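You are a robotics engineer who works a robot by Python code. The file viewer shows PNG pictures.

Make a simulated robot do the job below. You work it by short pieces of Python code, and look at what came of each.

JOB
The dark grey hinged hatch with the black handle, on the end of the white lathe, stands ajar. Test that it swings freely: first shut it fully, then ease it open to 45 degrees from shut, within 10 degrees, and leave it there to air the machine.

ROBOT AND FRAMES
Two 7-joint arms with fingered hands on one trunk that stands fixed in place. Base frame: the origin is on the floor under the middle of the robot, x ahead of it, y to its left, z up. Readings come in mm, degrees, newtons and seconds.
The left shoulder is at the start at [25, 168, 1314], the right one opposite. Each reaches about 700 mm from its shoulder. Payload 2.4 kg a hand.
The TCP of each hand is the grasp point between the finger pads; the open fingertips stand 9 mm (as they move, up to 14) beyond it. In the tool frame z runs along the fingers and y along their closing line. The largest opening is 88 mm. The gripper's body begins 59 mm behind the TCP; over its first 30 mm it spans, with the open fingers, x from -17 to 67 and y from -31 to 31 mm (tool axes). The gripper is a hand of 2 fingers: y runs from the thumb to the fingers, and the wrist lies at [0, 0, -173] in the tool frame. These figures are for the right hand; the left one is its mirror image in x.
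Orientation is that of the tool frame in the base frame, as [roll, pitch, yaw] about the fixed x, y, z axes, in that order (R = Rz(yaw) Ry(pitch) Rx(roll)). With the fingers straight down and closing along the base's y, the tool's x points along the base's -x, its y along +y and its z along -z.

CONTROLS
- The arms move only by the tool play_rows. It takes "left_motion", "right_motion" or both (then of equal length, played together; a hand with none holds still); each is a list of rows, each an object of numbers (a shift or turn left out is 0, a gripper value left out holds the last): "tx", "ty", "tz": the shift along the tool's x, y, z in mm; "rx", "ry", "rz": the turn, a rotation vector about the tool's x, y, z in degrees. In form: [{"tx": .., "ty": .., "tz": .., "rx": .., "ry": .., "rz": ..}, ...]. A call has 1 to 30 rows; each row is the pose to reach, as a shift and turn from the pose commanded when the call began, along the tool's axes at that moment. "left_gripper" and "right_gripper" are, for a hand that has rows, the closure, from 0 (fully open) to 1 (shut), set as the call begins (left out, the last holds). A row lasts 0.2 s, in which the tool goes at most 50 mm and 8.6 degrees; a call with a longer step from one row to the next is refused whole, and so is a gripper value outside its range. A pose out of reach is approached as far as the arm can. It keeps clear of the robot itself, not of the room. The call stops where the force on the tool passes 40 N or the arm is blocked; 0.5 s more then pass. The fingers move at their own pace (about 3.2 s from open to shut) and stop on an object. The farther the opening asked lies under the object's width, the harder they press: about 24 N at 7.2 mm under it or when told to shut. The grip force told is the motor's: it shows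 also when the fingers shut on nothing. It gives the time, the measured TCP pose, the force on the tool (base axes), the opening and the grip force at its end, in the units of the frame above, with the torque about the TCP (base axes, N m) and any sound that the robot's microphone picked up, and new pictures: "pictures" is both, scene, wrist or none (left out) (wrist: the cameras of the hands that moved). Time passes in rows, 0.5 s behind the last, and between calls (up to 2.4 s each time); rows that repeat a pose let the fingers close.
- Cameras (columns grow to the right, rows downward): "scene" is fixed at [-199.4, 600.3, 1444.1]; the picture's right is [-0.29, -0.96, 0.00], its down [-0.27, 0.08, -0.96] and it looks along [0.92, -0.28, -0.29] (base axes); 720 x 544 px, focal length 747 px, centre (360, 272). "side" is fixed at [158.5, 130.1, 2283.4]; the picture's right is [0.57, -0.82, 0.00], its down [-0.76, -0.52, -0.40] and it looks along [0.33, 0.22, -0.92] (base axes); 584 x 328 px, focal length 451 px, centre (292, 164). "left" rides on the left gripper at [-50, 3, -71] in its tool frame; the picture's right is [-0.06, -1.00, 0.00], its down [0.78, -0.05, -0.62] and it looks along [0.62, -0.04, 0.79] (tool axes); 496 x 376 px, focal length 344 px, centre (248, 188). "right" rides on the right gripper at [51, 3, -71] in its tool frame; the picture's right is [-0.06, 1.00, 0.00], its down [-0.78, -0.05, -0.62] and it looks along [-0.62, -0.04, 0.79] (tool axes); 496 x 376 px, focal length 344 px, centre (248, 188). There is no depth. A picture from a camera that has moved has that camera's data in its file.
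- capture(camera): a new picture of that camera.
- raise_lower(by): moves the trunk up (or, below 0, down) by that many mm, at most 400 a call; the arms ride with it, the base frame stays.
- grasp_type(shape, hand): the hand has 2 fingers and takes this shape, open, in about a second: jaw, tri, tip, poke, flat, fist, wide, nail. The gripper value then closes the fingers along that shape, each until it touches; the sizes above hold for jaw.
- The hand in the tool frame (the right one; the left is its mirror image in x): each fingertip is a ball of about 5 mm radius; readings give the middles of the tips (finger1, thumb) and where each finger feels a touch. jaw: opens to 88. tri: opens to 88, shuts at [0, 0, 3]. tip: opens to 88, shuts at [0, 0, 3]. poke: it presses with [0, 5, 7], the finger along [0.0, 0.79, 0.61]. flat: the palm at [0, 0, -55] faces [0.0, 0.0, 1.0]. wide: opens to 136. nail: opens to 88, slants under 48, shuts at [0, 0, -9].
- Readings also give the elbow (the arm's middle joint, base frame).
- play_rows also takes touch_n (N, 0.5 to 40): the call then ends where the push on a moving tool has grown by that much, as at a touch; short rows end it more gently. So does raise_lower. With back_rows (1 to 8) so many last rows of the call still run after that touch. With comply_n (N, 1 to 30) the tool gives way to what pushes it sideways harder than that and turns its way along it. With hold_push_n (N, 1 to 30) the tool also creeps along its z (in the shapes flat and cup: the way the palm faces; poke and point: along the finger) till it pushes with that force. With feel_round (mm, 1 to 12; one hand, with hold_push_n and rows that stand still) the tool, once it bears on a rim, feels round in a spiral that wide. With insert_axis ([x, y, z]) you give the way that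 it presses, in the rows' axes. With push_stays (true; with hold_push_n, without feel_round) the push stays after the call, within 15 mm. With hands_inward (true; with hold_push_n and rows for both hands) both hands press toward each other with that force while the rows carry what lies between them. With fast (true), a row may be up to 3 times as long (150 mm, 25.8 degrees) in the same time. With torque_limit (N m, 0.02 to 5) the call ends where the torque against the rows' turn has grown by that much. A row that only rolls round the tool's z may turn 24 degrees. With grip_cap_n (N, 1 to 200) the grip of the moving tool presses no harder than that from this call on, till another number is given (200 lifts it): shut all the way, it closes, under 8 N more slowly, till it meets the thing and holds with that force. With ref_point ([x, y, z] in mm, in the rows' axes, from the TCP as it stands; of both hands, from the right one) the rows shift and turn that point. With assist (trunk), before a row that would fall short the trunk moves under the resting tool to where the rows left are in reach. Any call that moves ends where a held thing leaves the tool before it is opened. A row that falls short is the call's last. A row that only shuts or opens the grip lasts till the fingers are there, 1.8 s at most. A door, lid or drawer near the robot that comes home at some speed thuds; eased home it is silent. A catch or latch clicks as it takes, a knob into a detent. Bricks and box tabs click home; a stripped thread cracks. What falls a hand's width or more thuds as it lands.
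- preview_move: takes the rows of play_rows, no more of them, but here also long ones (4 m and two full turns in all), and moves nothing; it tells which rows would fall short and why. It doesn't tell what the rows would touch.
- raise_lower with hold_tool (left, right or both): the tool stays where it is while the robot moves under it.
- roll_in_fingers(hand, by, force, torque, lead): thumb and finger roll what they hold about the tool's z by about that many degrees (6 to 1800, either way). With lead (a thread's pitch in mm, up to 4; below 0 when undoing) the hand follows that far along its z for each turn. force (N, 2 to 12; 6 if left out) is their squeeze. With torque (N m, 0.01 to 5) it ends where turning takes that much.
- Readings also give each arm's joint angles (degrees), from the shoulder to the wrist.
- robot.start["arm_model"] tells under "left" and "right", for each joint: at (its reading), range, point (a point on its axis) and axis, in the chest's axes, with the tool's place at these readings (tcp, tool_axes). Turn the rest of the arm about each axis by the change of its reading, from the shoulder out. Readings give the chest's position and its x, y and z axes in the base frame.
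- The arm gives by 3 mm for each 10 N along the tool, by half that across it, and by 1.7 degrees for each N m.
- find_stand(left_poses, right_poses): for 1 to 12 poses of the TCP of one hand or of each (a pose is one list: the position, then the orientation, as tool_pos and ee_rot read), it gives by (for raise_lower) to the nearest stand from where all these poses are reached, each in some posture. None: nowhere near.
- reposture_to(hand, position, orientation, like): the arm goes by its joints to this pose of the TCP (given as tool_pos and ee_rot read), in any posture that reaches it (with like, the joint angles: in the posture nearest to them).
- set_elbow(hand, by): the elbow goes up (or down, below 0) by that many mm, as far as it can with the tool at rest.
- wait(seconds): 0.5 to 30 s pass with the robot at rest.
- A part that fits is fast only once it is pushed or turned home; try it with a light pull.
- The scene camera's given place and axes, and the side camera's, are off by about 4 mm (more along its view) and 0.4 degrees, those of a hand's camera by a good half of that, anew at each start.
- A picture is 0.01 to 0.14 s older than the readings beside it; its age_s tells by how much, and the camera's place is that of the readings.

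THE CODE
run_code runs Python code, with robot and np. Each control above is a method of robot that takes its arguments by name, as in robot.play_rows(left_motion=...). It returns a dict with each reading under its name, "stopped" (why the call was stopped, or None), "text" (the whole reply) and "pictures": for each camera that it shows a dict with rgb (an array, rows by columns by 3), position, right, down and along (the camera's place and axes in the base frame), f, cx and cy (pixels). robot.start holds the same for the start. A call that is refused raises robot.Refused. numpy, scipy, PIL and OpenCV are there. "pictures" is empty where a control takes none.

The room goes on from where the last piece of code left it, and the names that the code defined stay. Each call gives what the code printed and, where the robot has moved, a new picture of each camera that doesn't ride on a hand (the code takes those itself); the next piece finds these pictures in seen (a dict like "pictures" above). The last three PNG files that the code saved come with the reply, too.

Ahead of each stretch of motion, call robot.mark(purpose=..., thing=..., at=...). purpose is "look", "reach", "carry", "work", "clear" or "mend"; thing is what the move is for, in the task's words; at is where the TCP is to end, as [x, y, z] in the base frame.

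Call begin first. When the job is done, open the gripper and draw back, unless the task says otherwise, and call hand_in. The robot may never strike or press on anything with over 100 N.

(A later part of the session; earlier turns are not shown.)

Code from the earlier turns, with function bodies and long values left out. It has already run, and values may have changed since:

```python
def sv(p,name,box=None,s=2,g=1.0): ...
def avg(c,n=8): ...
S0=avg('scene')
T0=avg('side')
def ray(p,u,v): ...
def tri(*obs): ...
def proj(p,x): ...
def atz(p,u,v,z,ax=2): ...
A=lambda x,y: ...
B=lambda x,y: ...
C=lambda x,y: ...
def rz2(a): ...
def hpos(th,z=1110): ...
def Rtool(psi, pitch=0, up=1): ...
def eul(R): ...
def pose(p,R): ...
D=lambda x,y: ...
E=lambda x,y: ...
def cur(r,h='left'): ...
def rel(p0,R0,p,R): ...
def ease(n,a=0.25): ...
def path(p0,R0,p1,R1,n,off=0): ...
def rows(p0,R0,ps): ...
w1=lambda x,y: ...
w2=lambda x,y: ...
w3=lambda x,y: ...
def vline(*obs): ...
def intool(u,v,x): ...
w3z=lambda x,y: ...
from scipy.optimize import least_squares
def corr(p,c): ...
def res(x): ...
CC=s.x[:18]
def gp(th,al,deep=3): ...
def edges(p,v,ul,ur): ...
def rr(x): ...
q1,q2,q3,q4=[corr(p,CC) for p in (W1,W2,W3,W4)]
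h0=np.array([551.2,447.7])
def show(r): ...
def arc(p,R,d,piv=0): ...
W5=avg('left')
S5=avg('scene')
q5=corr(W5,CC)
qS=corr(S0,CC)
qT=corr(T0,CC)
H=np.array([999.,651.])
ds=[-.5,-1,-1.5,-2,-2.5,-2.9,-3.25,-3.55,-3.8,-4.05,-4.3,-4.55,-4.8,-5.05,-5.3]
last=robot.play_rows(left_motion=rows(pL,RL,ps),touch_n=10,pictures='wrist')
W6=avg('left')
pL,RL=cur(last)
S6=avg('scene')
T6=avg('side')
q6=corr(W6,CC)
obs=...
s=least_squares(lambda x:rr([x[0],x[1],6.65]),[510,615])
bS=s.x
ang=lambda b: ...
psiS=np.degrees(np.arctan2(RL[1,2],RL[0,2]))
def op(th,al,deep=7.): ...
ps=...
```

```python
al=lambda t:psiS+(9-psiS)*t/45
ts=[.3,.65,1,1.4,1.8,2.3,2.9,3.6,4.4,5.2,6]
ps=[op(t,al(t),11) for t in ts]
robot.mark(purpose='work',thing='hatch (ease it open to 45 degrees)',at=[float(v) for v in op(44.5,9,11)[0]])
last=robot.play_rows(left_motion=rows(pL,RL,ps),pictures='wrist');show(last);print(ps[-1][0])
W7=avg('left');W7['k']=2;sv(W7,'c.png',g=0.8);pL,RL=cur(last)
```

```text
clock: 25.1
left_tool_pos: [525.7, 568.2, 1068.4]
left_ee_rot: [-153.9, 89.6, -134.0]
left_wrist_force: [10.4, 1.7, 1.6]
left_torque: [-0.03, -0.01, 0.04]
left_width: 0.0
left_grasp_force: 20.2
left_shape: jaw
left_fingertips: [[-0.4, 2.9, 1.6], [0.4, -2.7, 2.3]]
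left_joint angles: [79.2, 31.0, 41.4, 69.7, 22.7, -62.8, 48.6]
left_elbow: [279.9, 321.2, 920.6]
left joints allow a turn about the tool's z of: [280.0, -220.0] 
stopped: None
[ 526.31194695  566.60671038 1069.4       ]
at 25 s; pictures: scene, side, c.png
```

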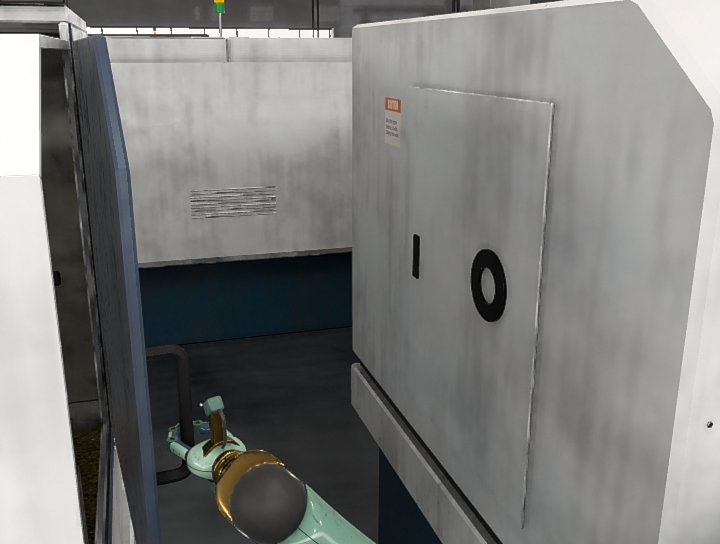

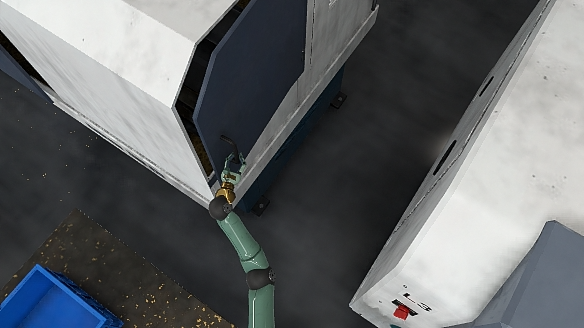

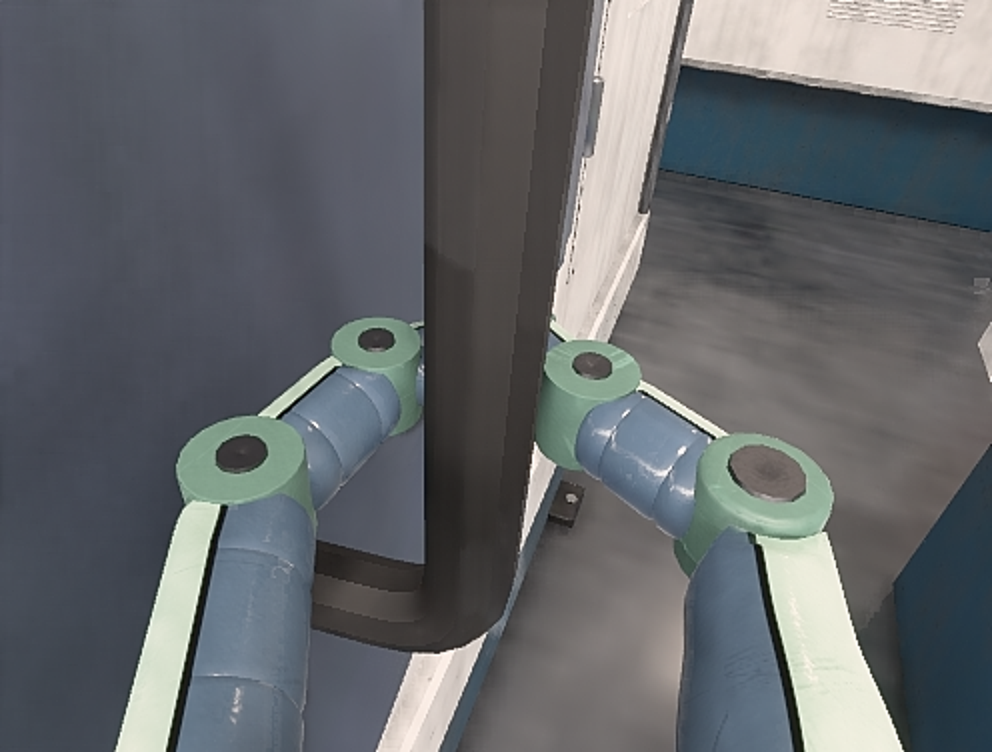

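```python
ts=5.8+(44.3-5.8)*ease(28,0.3)
ps=[op(t,al(t),11) for t in ts]
m=rows(pL,RL,ps);t=robot.preview_move(left_motion=m)['text'];print(t)
if 'every row' in t:
    last=robot.play_rows(left_motion=m,pictures='wrist');show(last);print(ps[-1][0])
    W8=avg('left');W8['k']=2;sv(W8,'c.png',g=0.8);pL,RL=cur(last)
    T8=avg('side');sv(T8,'b.png',(260,60,440,260),5,0.7)
    print(ang((pL-11*RL[:,2])[:2])-ang(bS))
```

```text
every row is in reach
left fingertips at the last pose, as now bent (base frame): [[678.0, 294.0, 1069.0], [682.0, 291.0, 1069.0]]
clock: 31.1
left_tool_pos: [681.6, 292.1, 1068.4]
left_ee_rot: [21.4, 89.5, 75.2]
left_wrist_force: [3.8, 3.3, 0.4]
left_torque: [0.01, 0.03, -0.01]
left_width: 0.0
left_grasp_force: 20.6
left_shape: jaw
left_fingertips: [[-0.4, 2.9, 1.6], [0.1, -1.0, 1.2]]
left_joint angles: [97.4, -5.7, 17.5, 27.5, -91.9, -54.2, 151.1]
left_elbow: [334.4, 149.8, 995.6]
left joints allow a turn about the tool's z of: [320.0, -20.0] 
stopped: None
[ 681.12103875  291.28481039 1068.4       ]
44.288233375777466
at 31 s; pictures: scene, side, c.png, b.png
```

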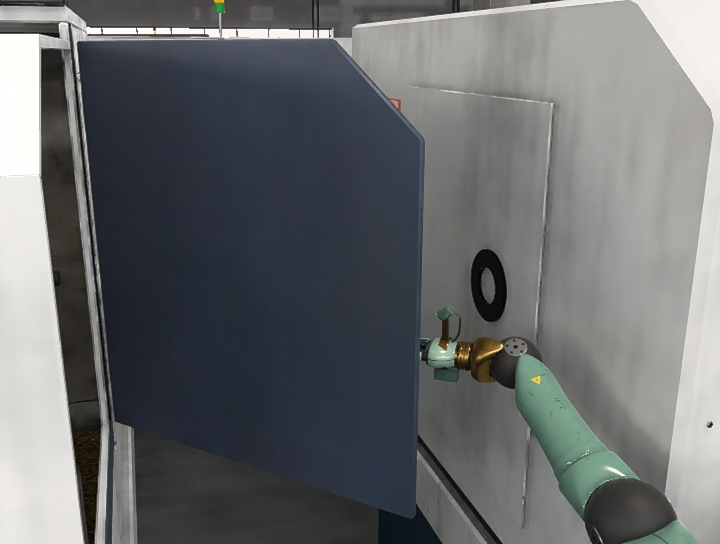

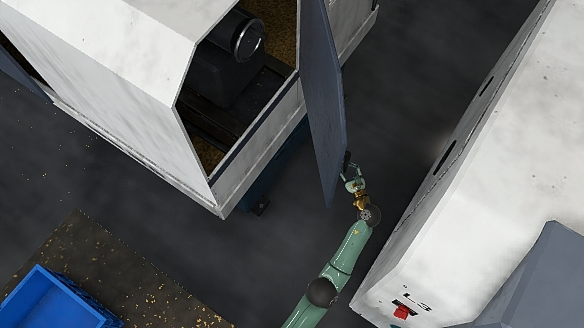

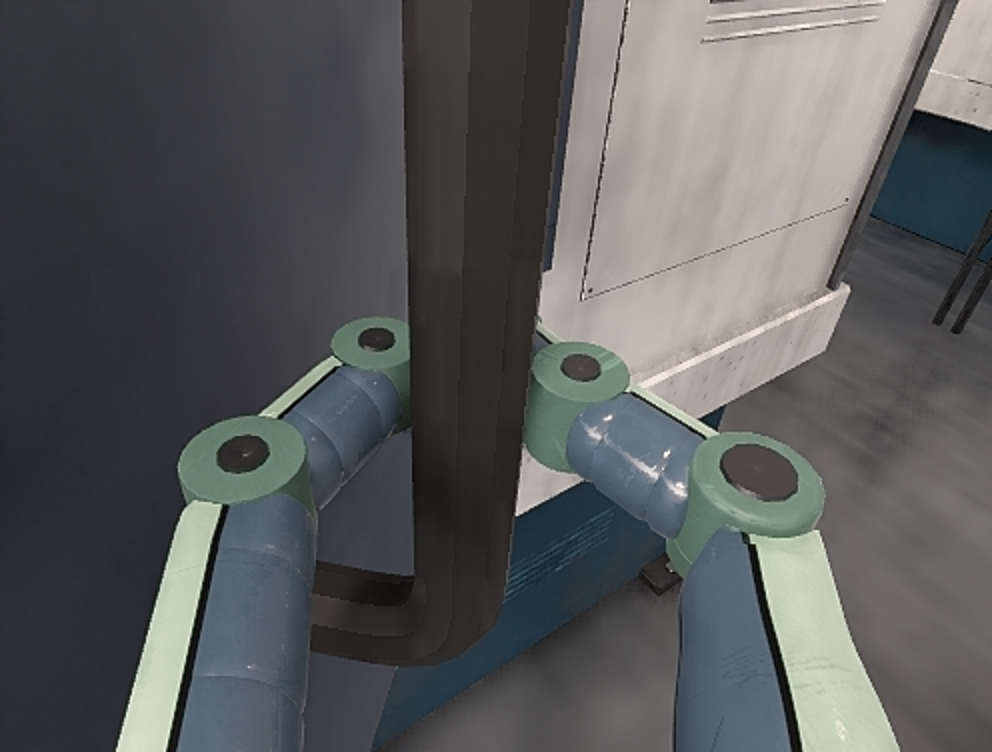

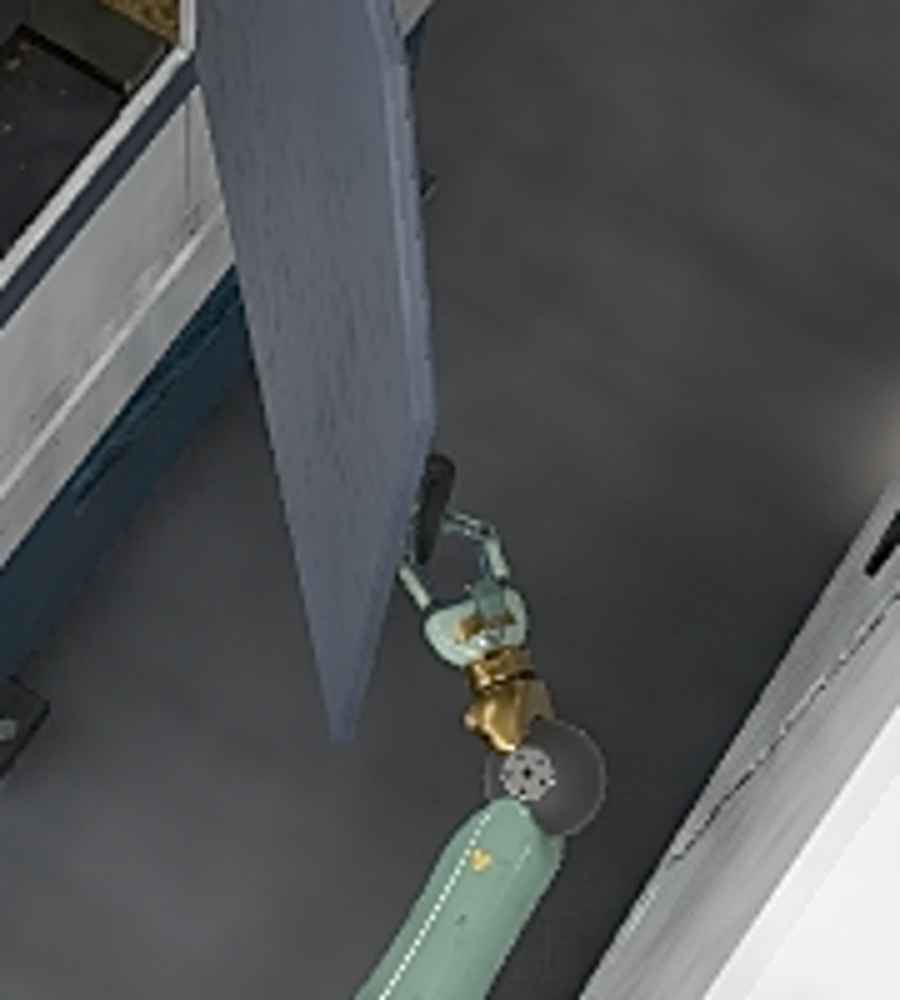

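```python
from scipy.interpolate import PchipInterpolator
print(tri((qS,421,140),(qT,260+422/5,422/5)))
psi=np.degrees(np.arctan2(RL[1,2],RL[0,2]));z=RL[:2,2]
K=np.array([[*pL[:2],psi],[*(pL[:2]-8*z),psi],[*(pL[:2]-32*z),psi-3],[640,236,37],[580,200,18],[500,192,6],[462,192,3]])
kt=[0,1.5,4,7,10,13,16]
f=PchipInterpolator(kt,K)
ps=[(np.r_[f(t)[:2],pL[2]],Rtool(f(t)[2])) for t in range(1,17)]
bar=(pL-12*RL[:,2]+2*RL[:,1])[:2];e0=H+rz2(44.2)@[-548,5.5];e1=H+rz2(44.2)@[0,5.5]
def dseg(p,a,b):
    t=np.clip((p-a)@(b-a)/((b-a)@(b-a)),0,1);return np.linalg.norm(p-a-t*(b-a))
for p,R in ps:
    out=[(p+R@[0,y,zz])[:2] for y,zz in [(25,7),(32,-14),(37,-34),(31,-60),(31,-90)]]
    tp=[(p+R@[0,y,3])[:2] for y in (19.5,-19.5)]
    print(p.round(),'wrist',(p-173*R[:,2])[:2].round(),'door',round(min(dseg(o,e0,e1) for o in out)),'bar',[round(np.linalg.norm(t-bar)-12) for t in tp])
mOut=[{'tz':0.0}]*4+rows(pL,RL,ps)
print(robot.preview_move(left_motion=mOut)['text'])
```

```text
(array([ 685.4,  305.8, 1367.4]), [58.9, 58.9])
[ 679.  288. 1068.] wrist [577. 149.] door 12 bar [8, 12]
[ 675.  283. 1068.] wrist [572. 143.] door 13 bar [6, 10]
[ 669.  275. 1068.] wrist [564. 138.] door 13 bar [6, 11]
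[ 663.  266. 1068.] wrist [553. 132.] door 14 bar [12, 16]
[ 656.  257. 1068.] wrist [540. 129.] door 17 bar [19, 26]
[ 649.  247. 1068.] wrist [522. 130.] door 19 bar [28, 38]
[ 640.  236. 1068.] wrist [502. 132.] door 21 bar [40, 52]
[ 625.  223. 1068.] wrist [476. 134.] door 30 bar [58, 72]
[ 603.  209. 1068.] wrist [445. 139.] door 38 bar [81, 97]
[ 580.  200. 1068.] wrist [415. 147.] door 52 bar [104, 120]
[ 553.  196. 1068.] wrist [384. 157.] door 70 bar [127, 143]
[ 523.  193. 1068.] wrist [352. 167.] door 93 bar [153, 169]
[ 500.  192. 1068.] wrist [328. 174.] door 112 bar [174, 189]
[ 484.  192. 1068.] wrist [311. 178.] door 126 bar [189, 203]
[ 471.  192. 1068.] wrist [298. 182.] door 138 bar [201, 215]
[ 462.  192. 1068.] wrist [289. 183.] door 146 bar [209, 223]
every row is in reach
left fingertips at the last pose, as now bent (base frame): [[461.0, 194.0, 1068.0], [461.0, 190.0, 1068.0]]
at 31 s; pictures: scene, side
```

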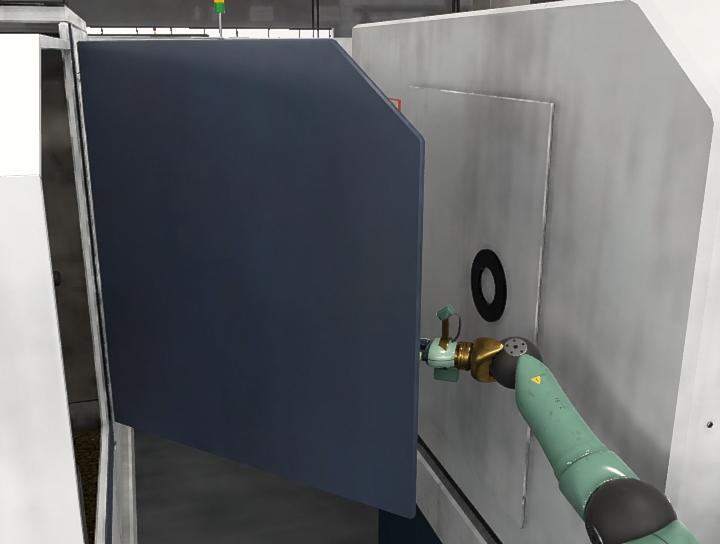

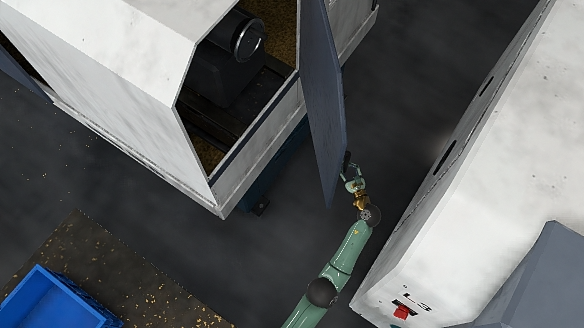

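```python
mOut=[{'tz':0.0}]*5+rows(pL,RL,ps)
robot.mark(purpose='clear',thing='black handle of the hatch',at=[462,192,1068])
last=robot.play_rows(left_motion=mOut,left_gripper=0.66,pictures='wrist');print(last['text'])
S9=avg('scene');T9=avg('side');sv(T9,'b.png',(260,30,440,230),5,0.7);sv(S9,'a.png',(300,20,460,180),5,0.7)
for nm,o,ref in [('low',((qS,421,140),(qT,260+422/5,60+422/5)),[452.8,661.3]),('top',((qS,333,39.5),(qT,260+395/5,60+62/5)),[573,661.3])]:
    x=tri(*o);print(nm,x,ang(x[0][:2])-ang(np.array(ref)))
```

```text
clock: 37.9
left_tool_pos: [458.3, 193.0, 1070.1]
left_ee_rot: [-74.8, 89.9, -72.1]
left_wrist_force: [0.4, -0.2, 0.6]
left_torque: [-0.01, 0.0, 0.03]
left_width: 31.1
left_grasp_force: 0.0
left_shape: jaw
left_fingertips: [[0.0, 19.9, 3.5], [-0.2, -21.1, 3.6]]
left_joint angles: [58.8, -7.6, 8.2, 138.2, -2.9, -95.6, 78.7]
left_elbow: [282.2, 132.1, 825.4]
right_tool_pos: [255.9, -131.6, 876.2]
right_ee_rot: [180.0, -2.8, -179.9]
right_wrist_force: [-0.1, -0.1, 0.4]
right_torque: [0.02, 0.0, -0.01]
right_width: 88.0
right_grasp_force: 0.1
right_shape: jaw
right_fingertips: [[-0.3, 49.5, 4.4], [0.3, -50.4, 3.3]]
right_joint angles: [84.9, 49.2, -52.4, 144.4, 108.7, -112.6, 6.2]
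right_elbow: [250.4, -360.8, 945.1]
left joints allow a turn about the tool's z of: [340.0, -110.0]
trunk travel left (down, up): [-213.0, 637.0]
chest position: [47.9, -1.4, 983.2]
chest axes: [[0.984, 0.0001, -0.1784], [0.0, 1.0, 0.0006], [0.1784, -0.0006, 0.984]]
low (array([ 597.6,  281.8, 1348.8]), [1.8, 1.8]) 43.687582830689855
top (array([ 686.2,  362.7, 1459.1]), [0.4, 0.4]) 44.051046241653985
at 38 s; pictures: scene, side, b.png, a.png
```

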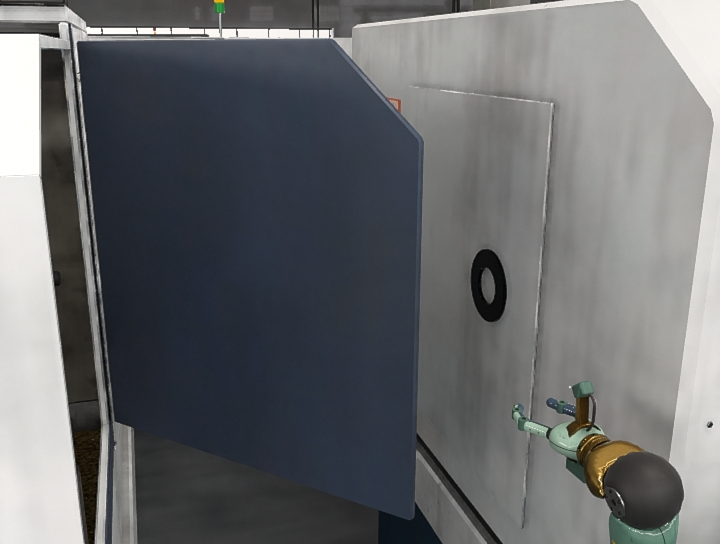

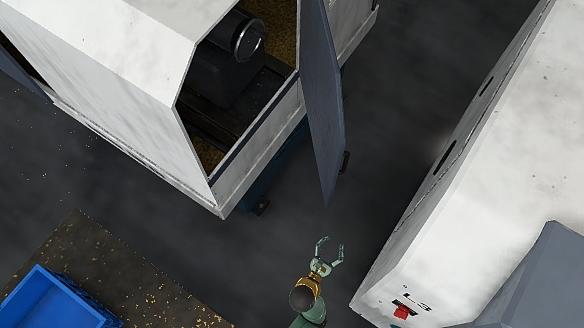

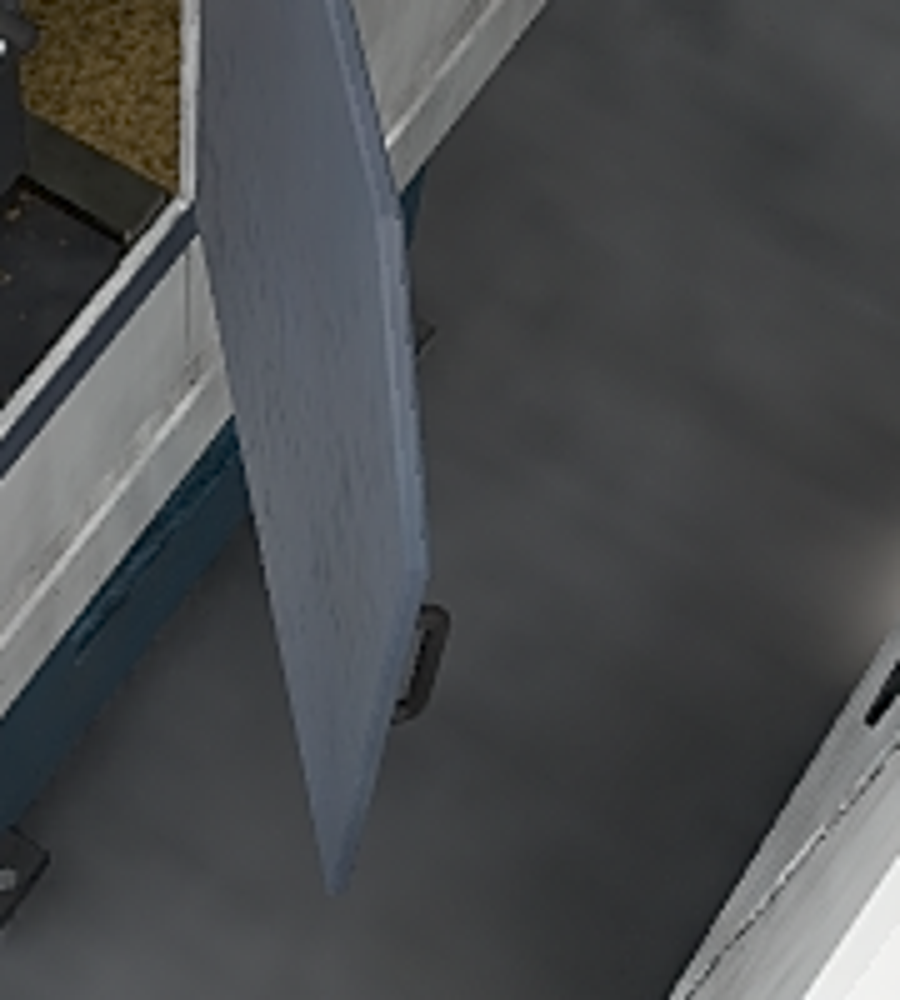

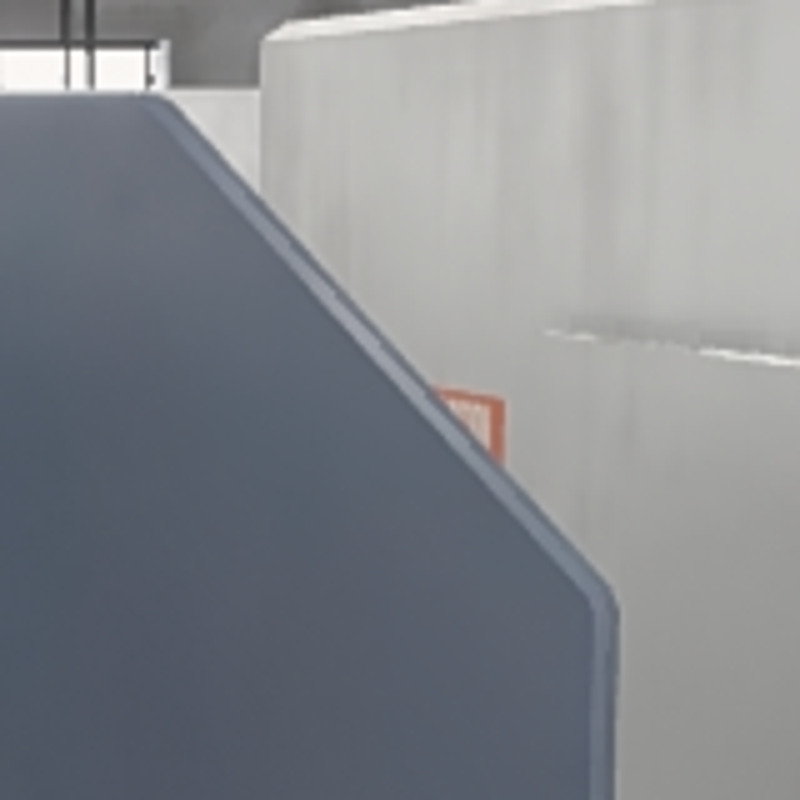

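```python
last=robot.wait(seconds=2)
S10=avg('scene')
print([np.round(edges(p,250,420,420)[0],2) for p in (S9,S10)])
x=tri((qS,300+603/5,20+600/5),(qT,260+416/5,30+572/5));print(x,ang(x[0][:2])-ang(np.array([452.8,661.3])))
```

```text
[np.float64(420.63), np.float64(420.57)]
(array([ 595.6,  283.6, 1349.3]), [1.4, 1.4]) 43.406290348267675
at 40 s; pictures: scene, side
```

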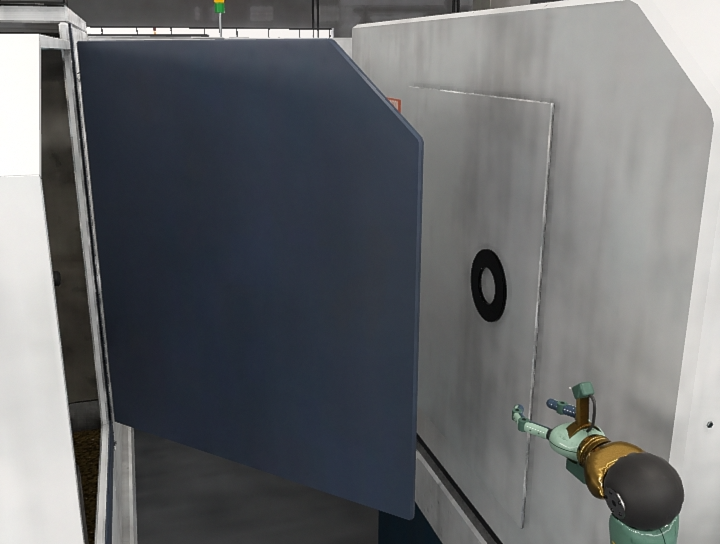

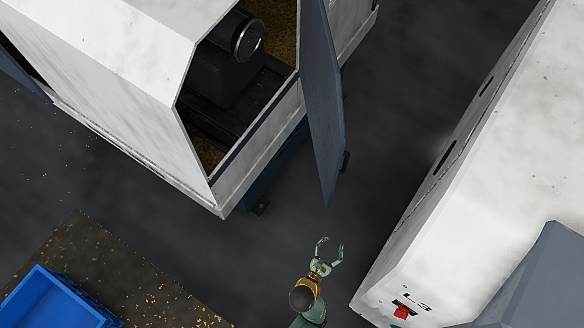

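Request:
hand_in()

```text
Handed in.
```

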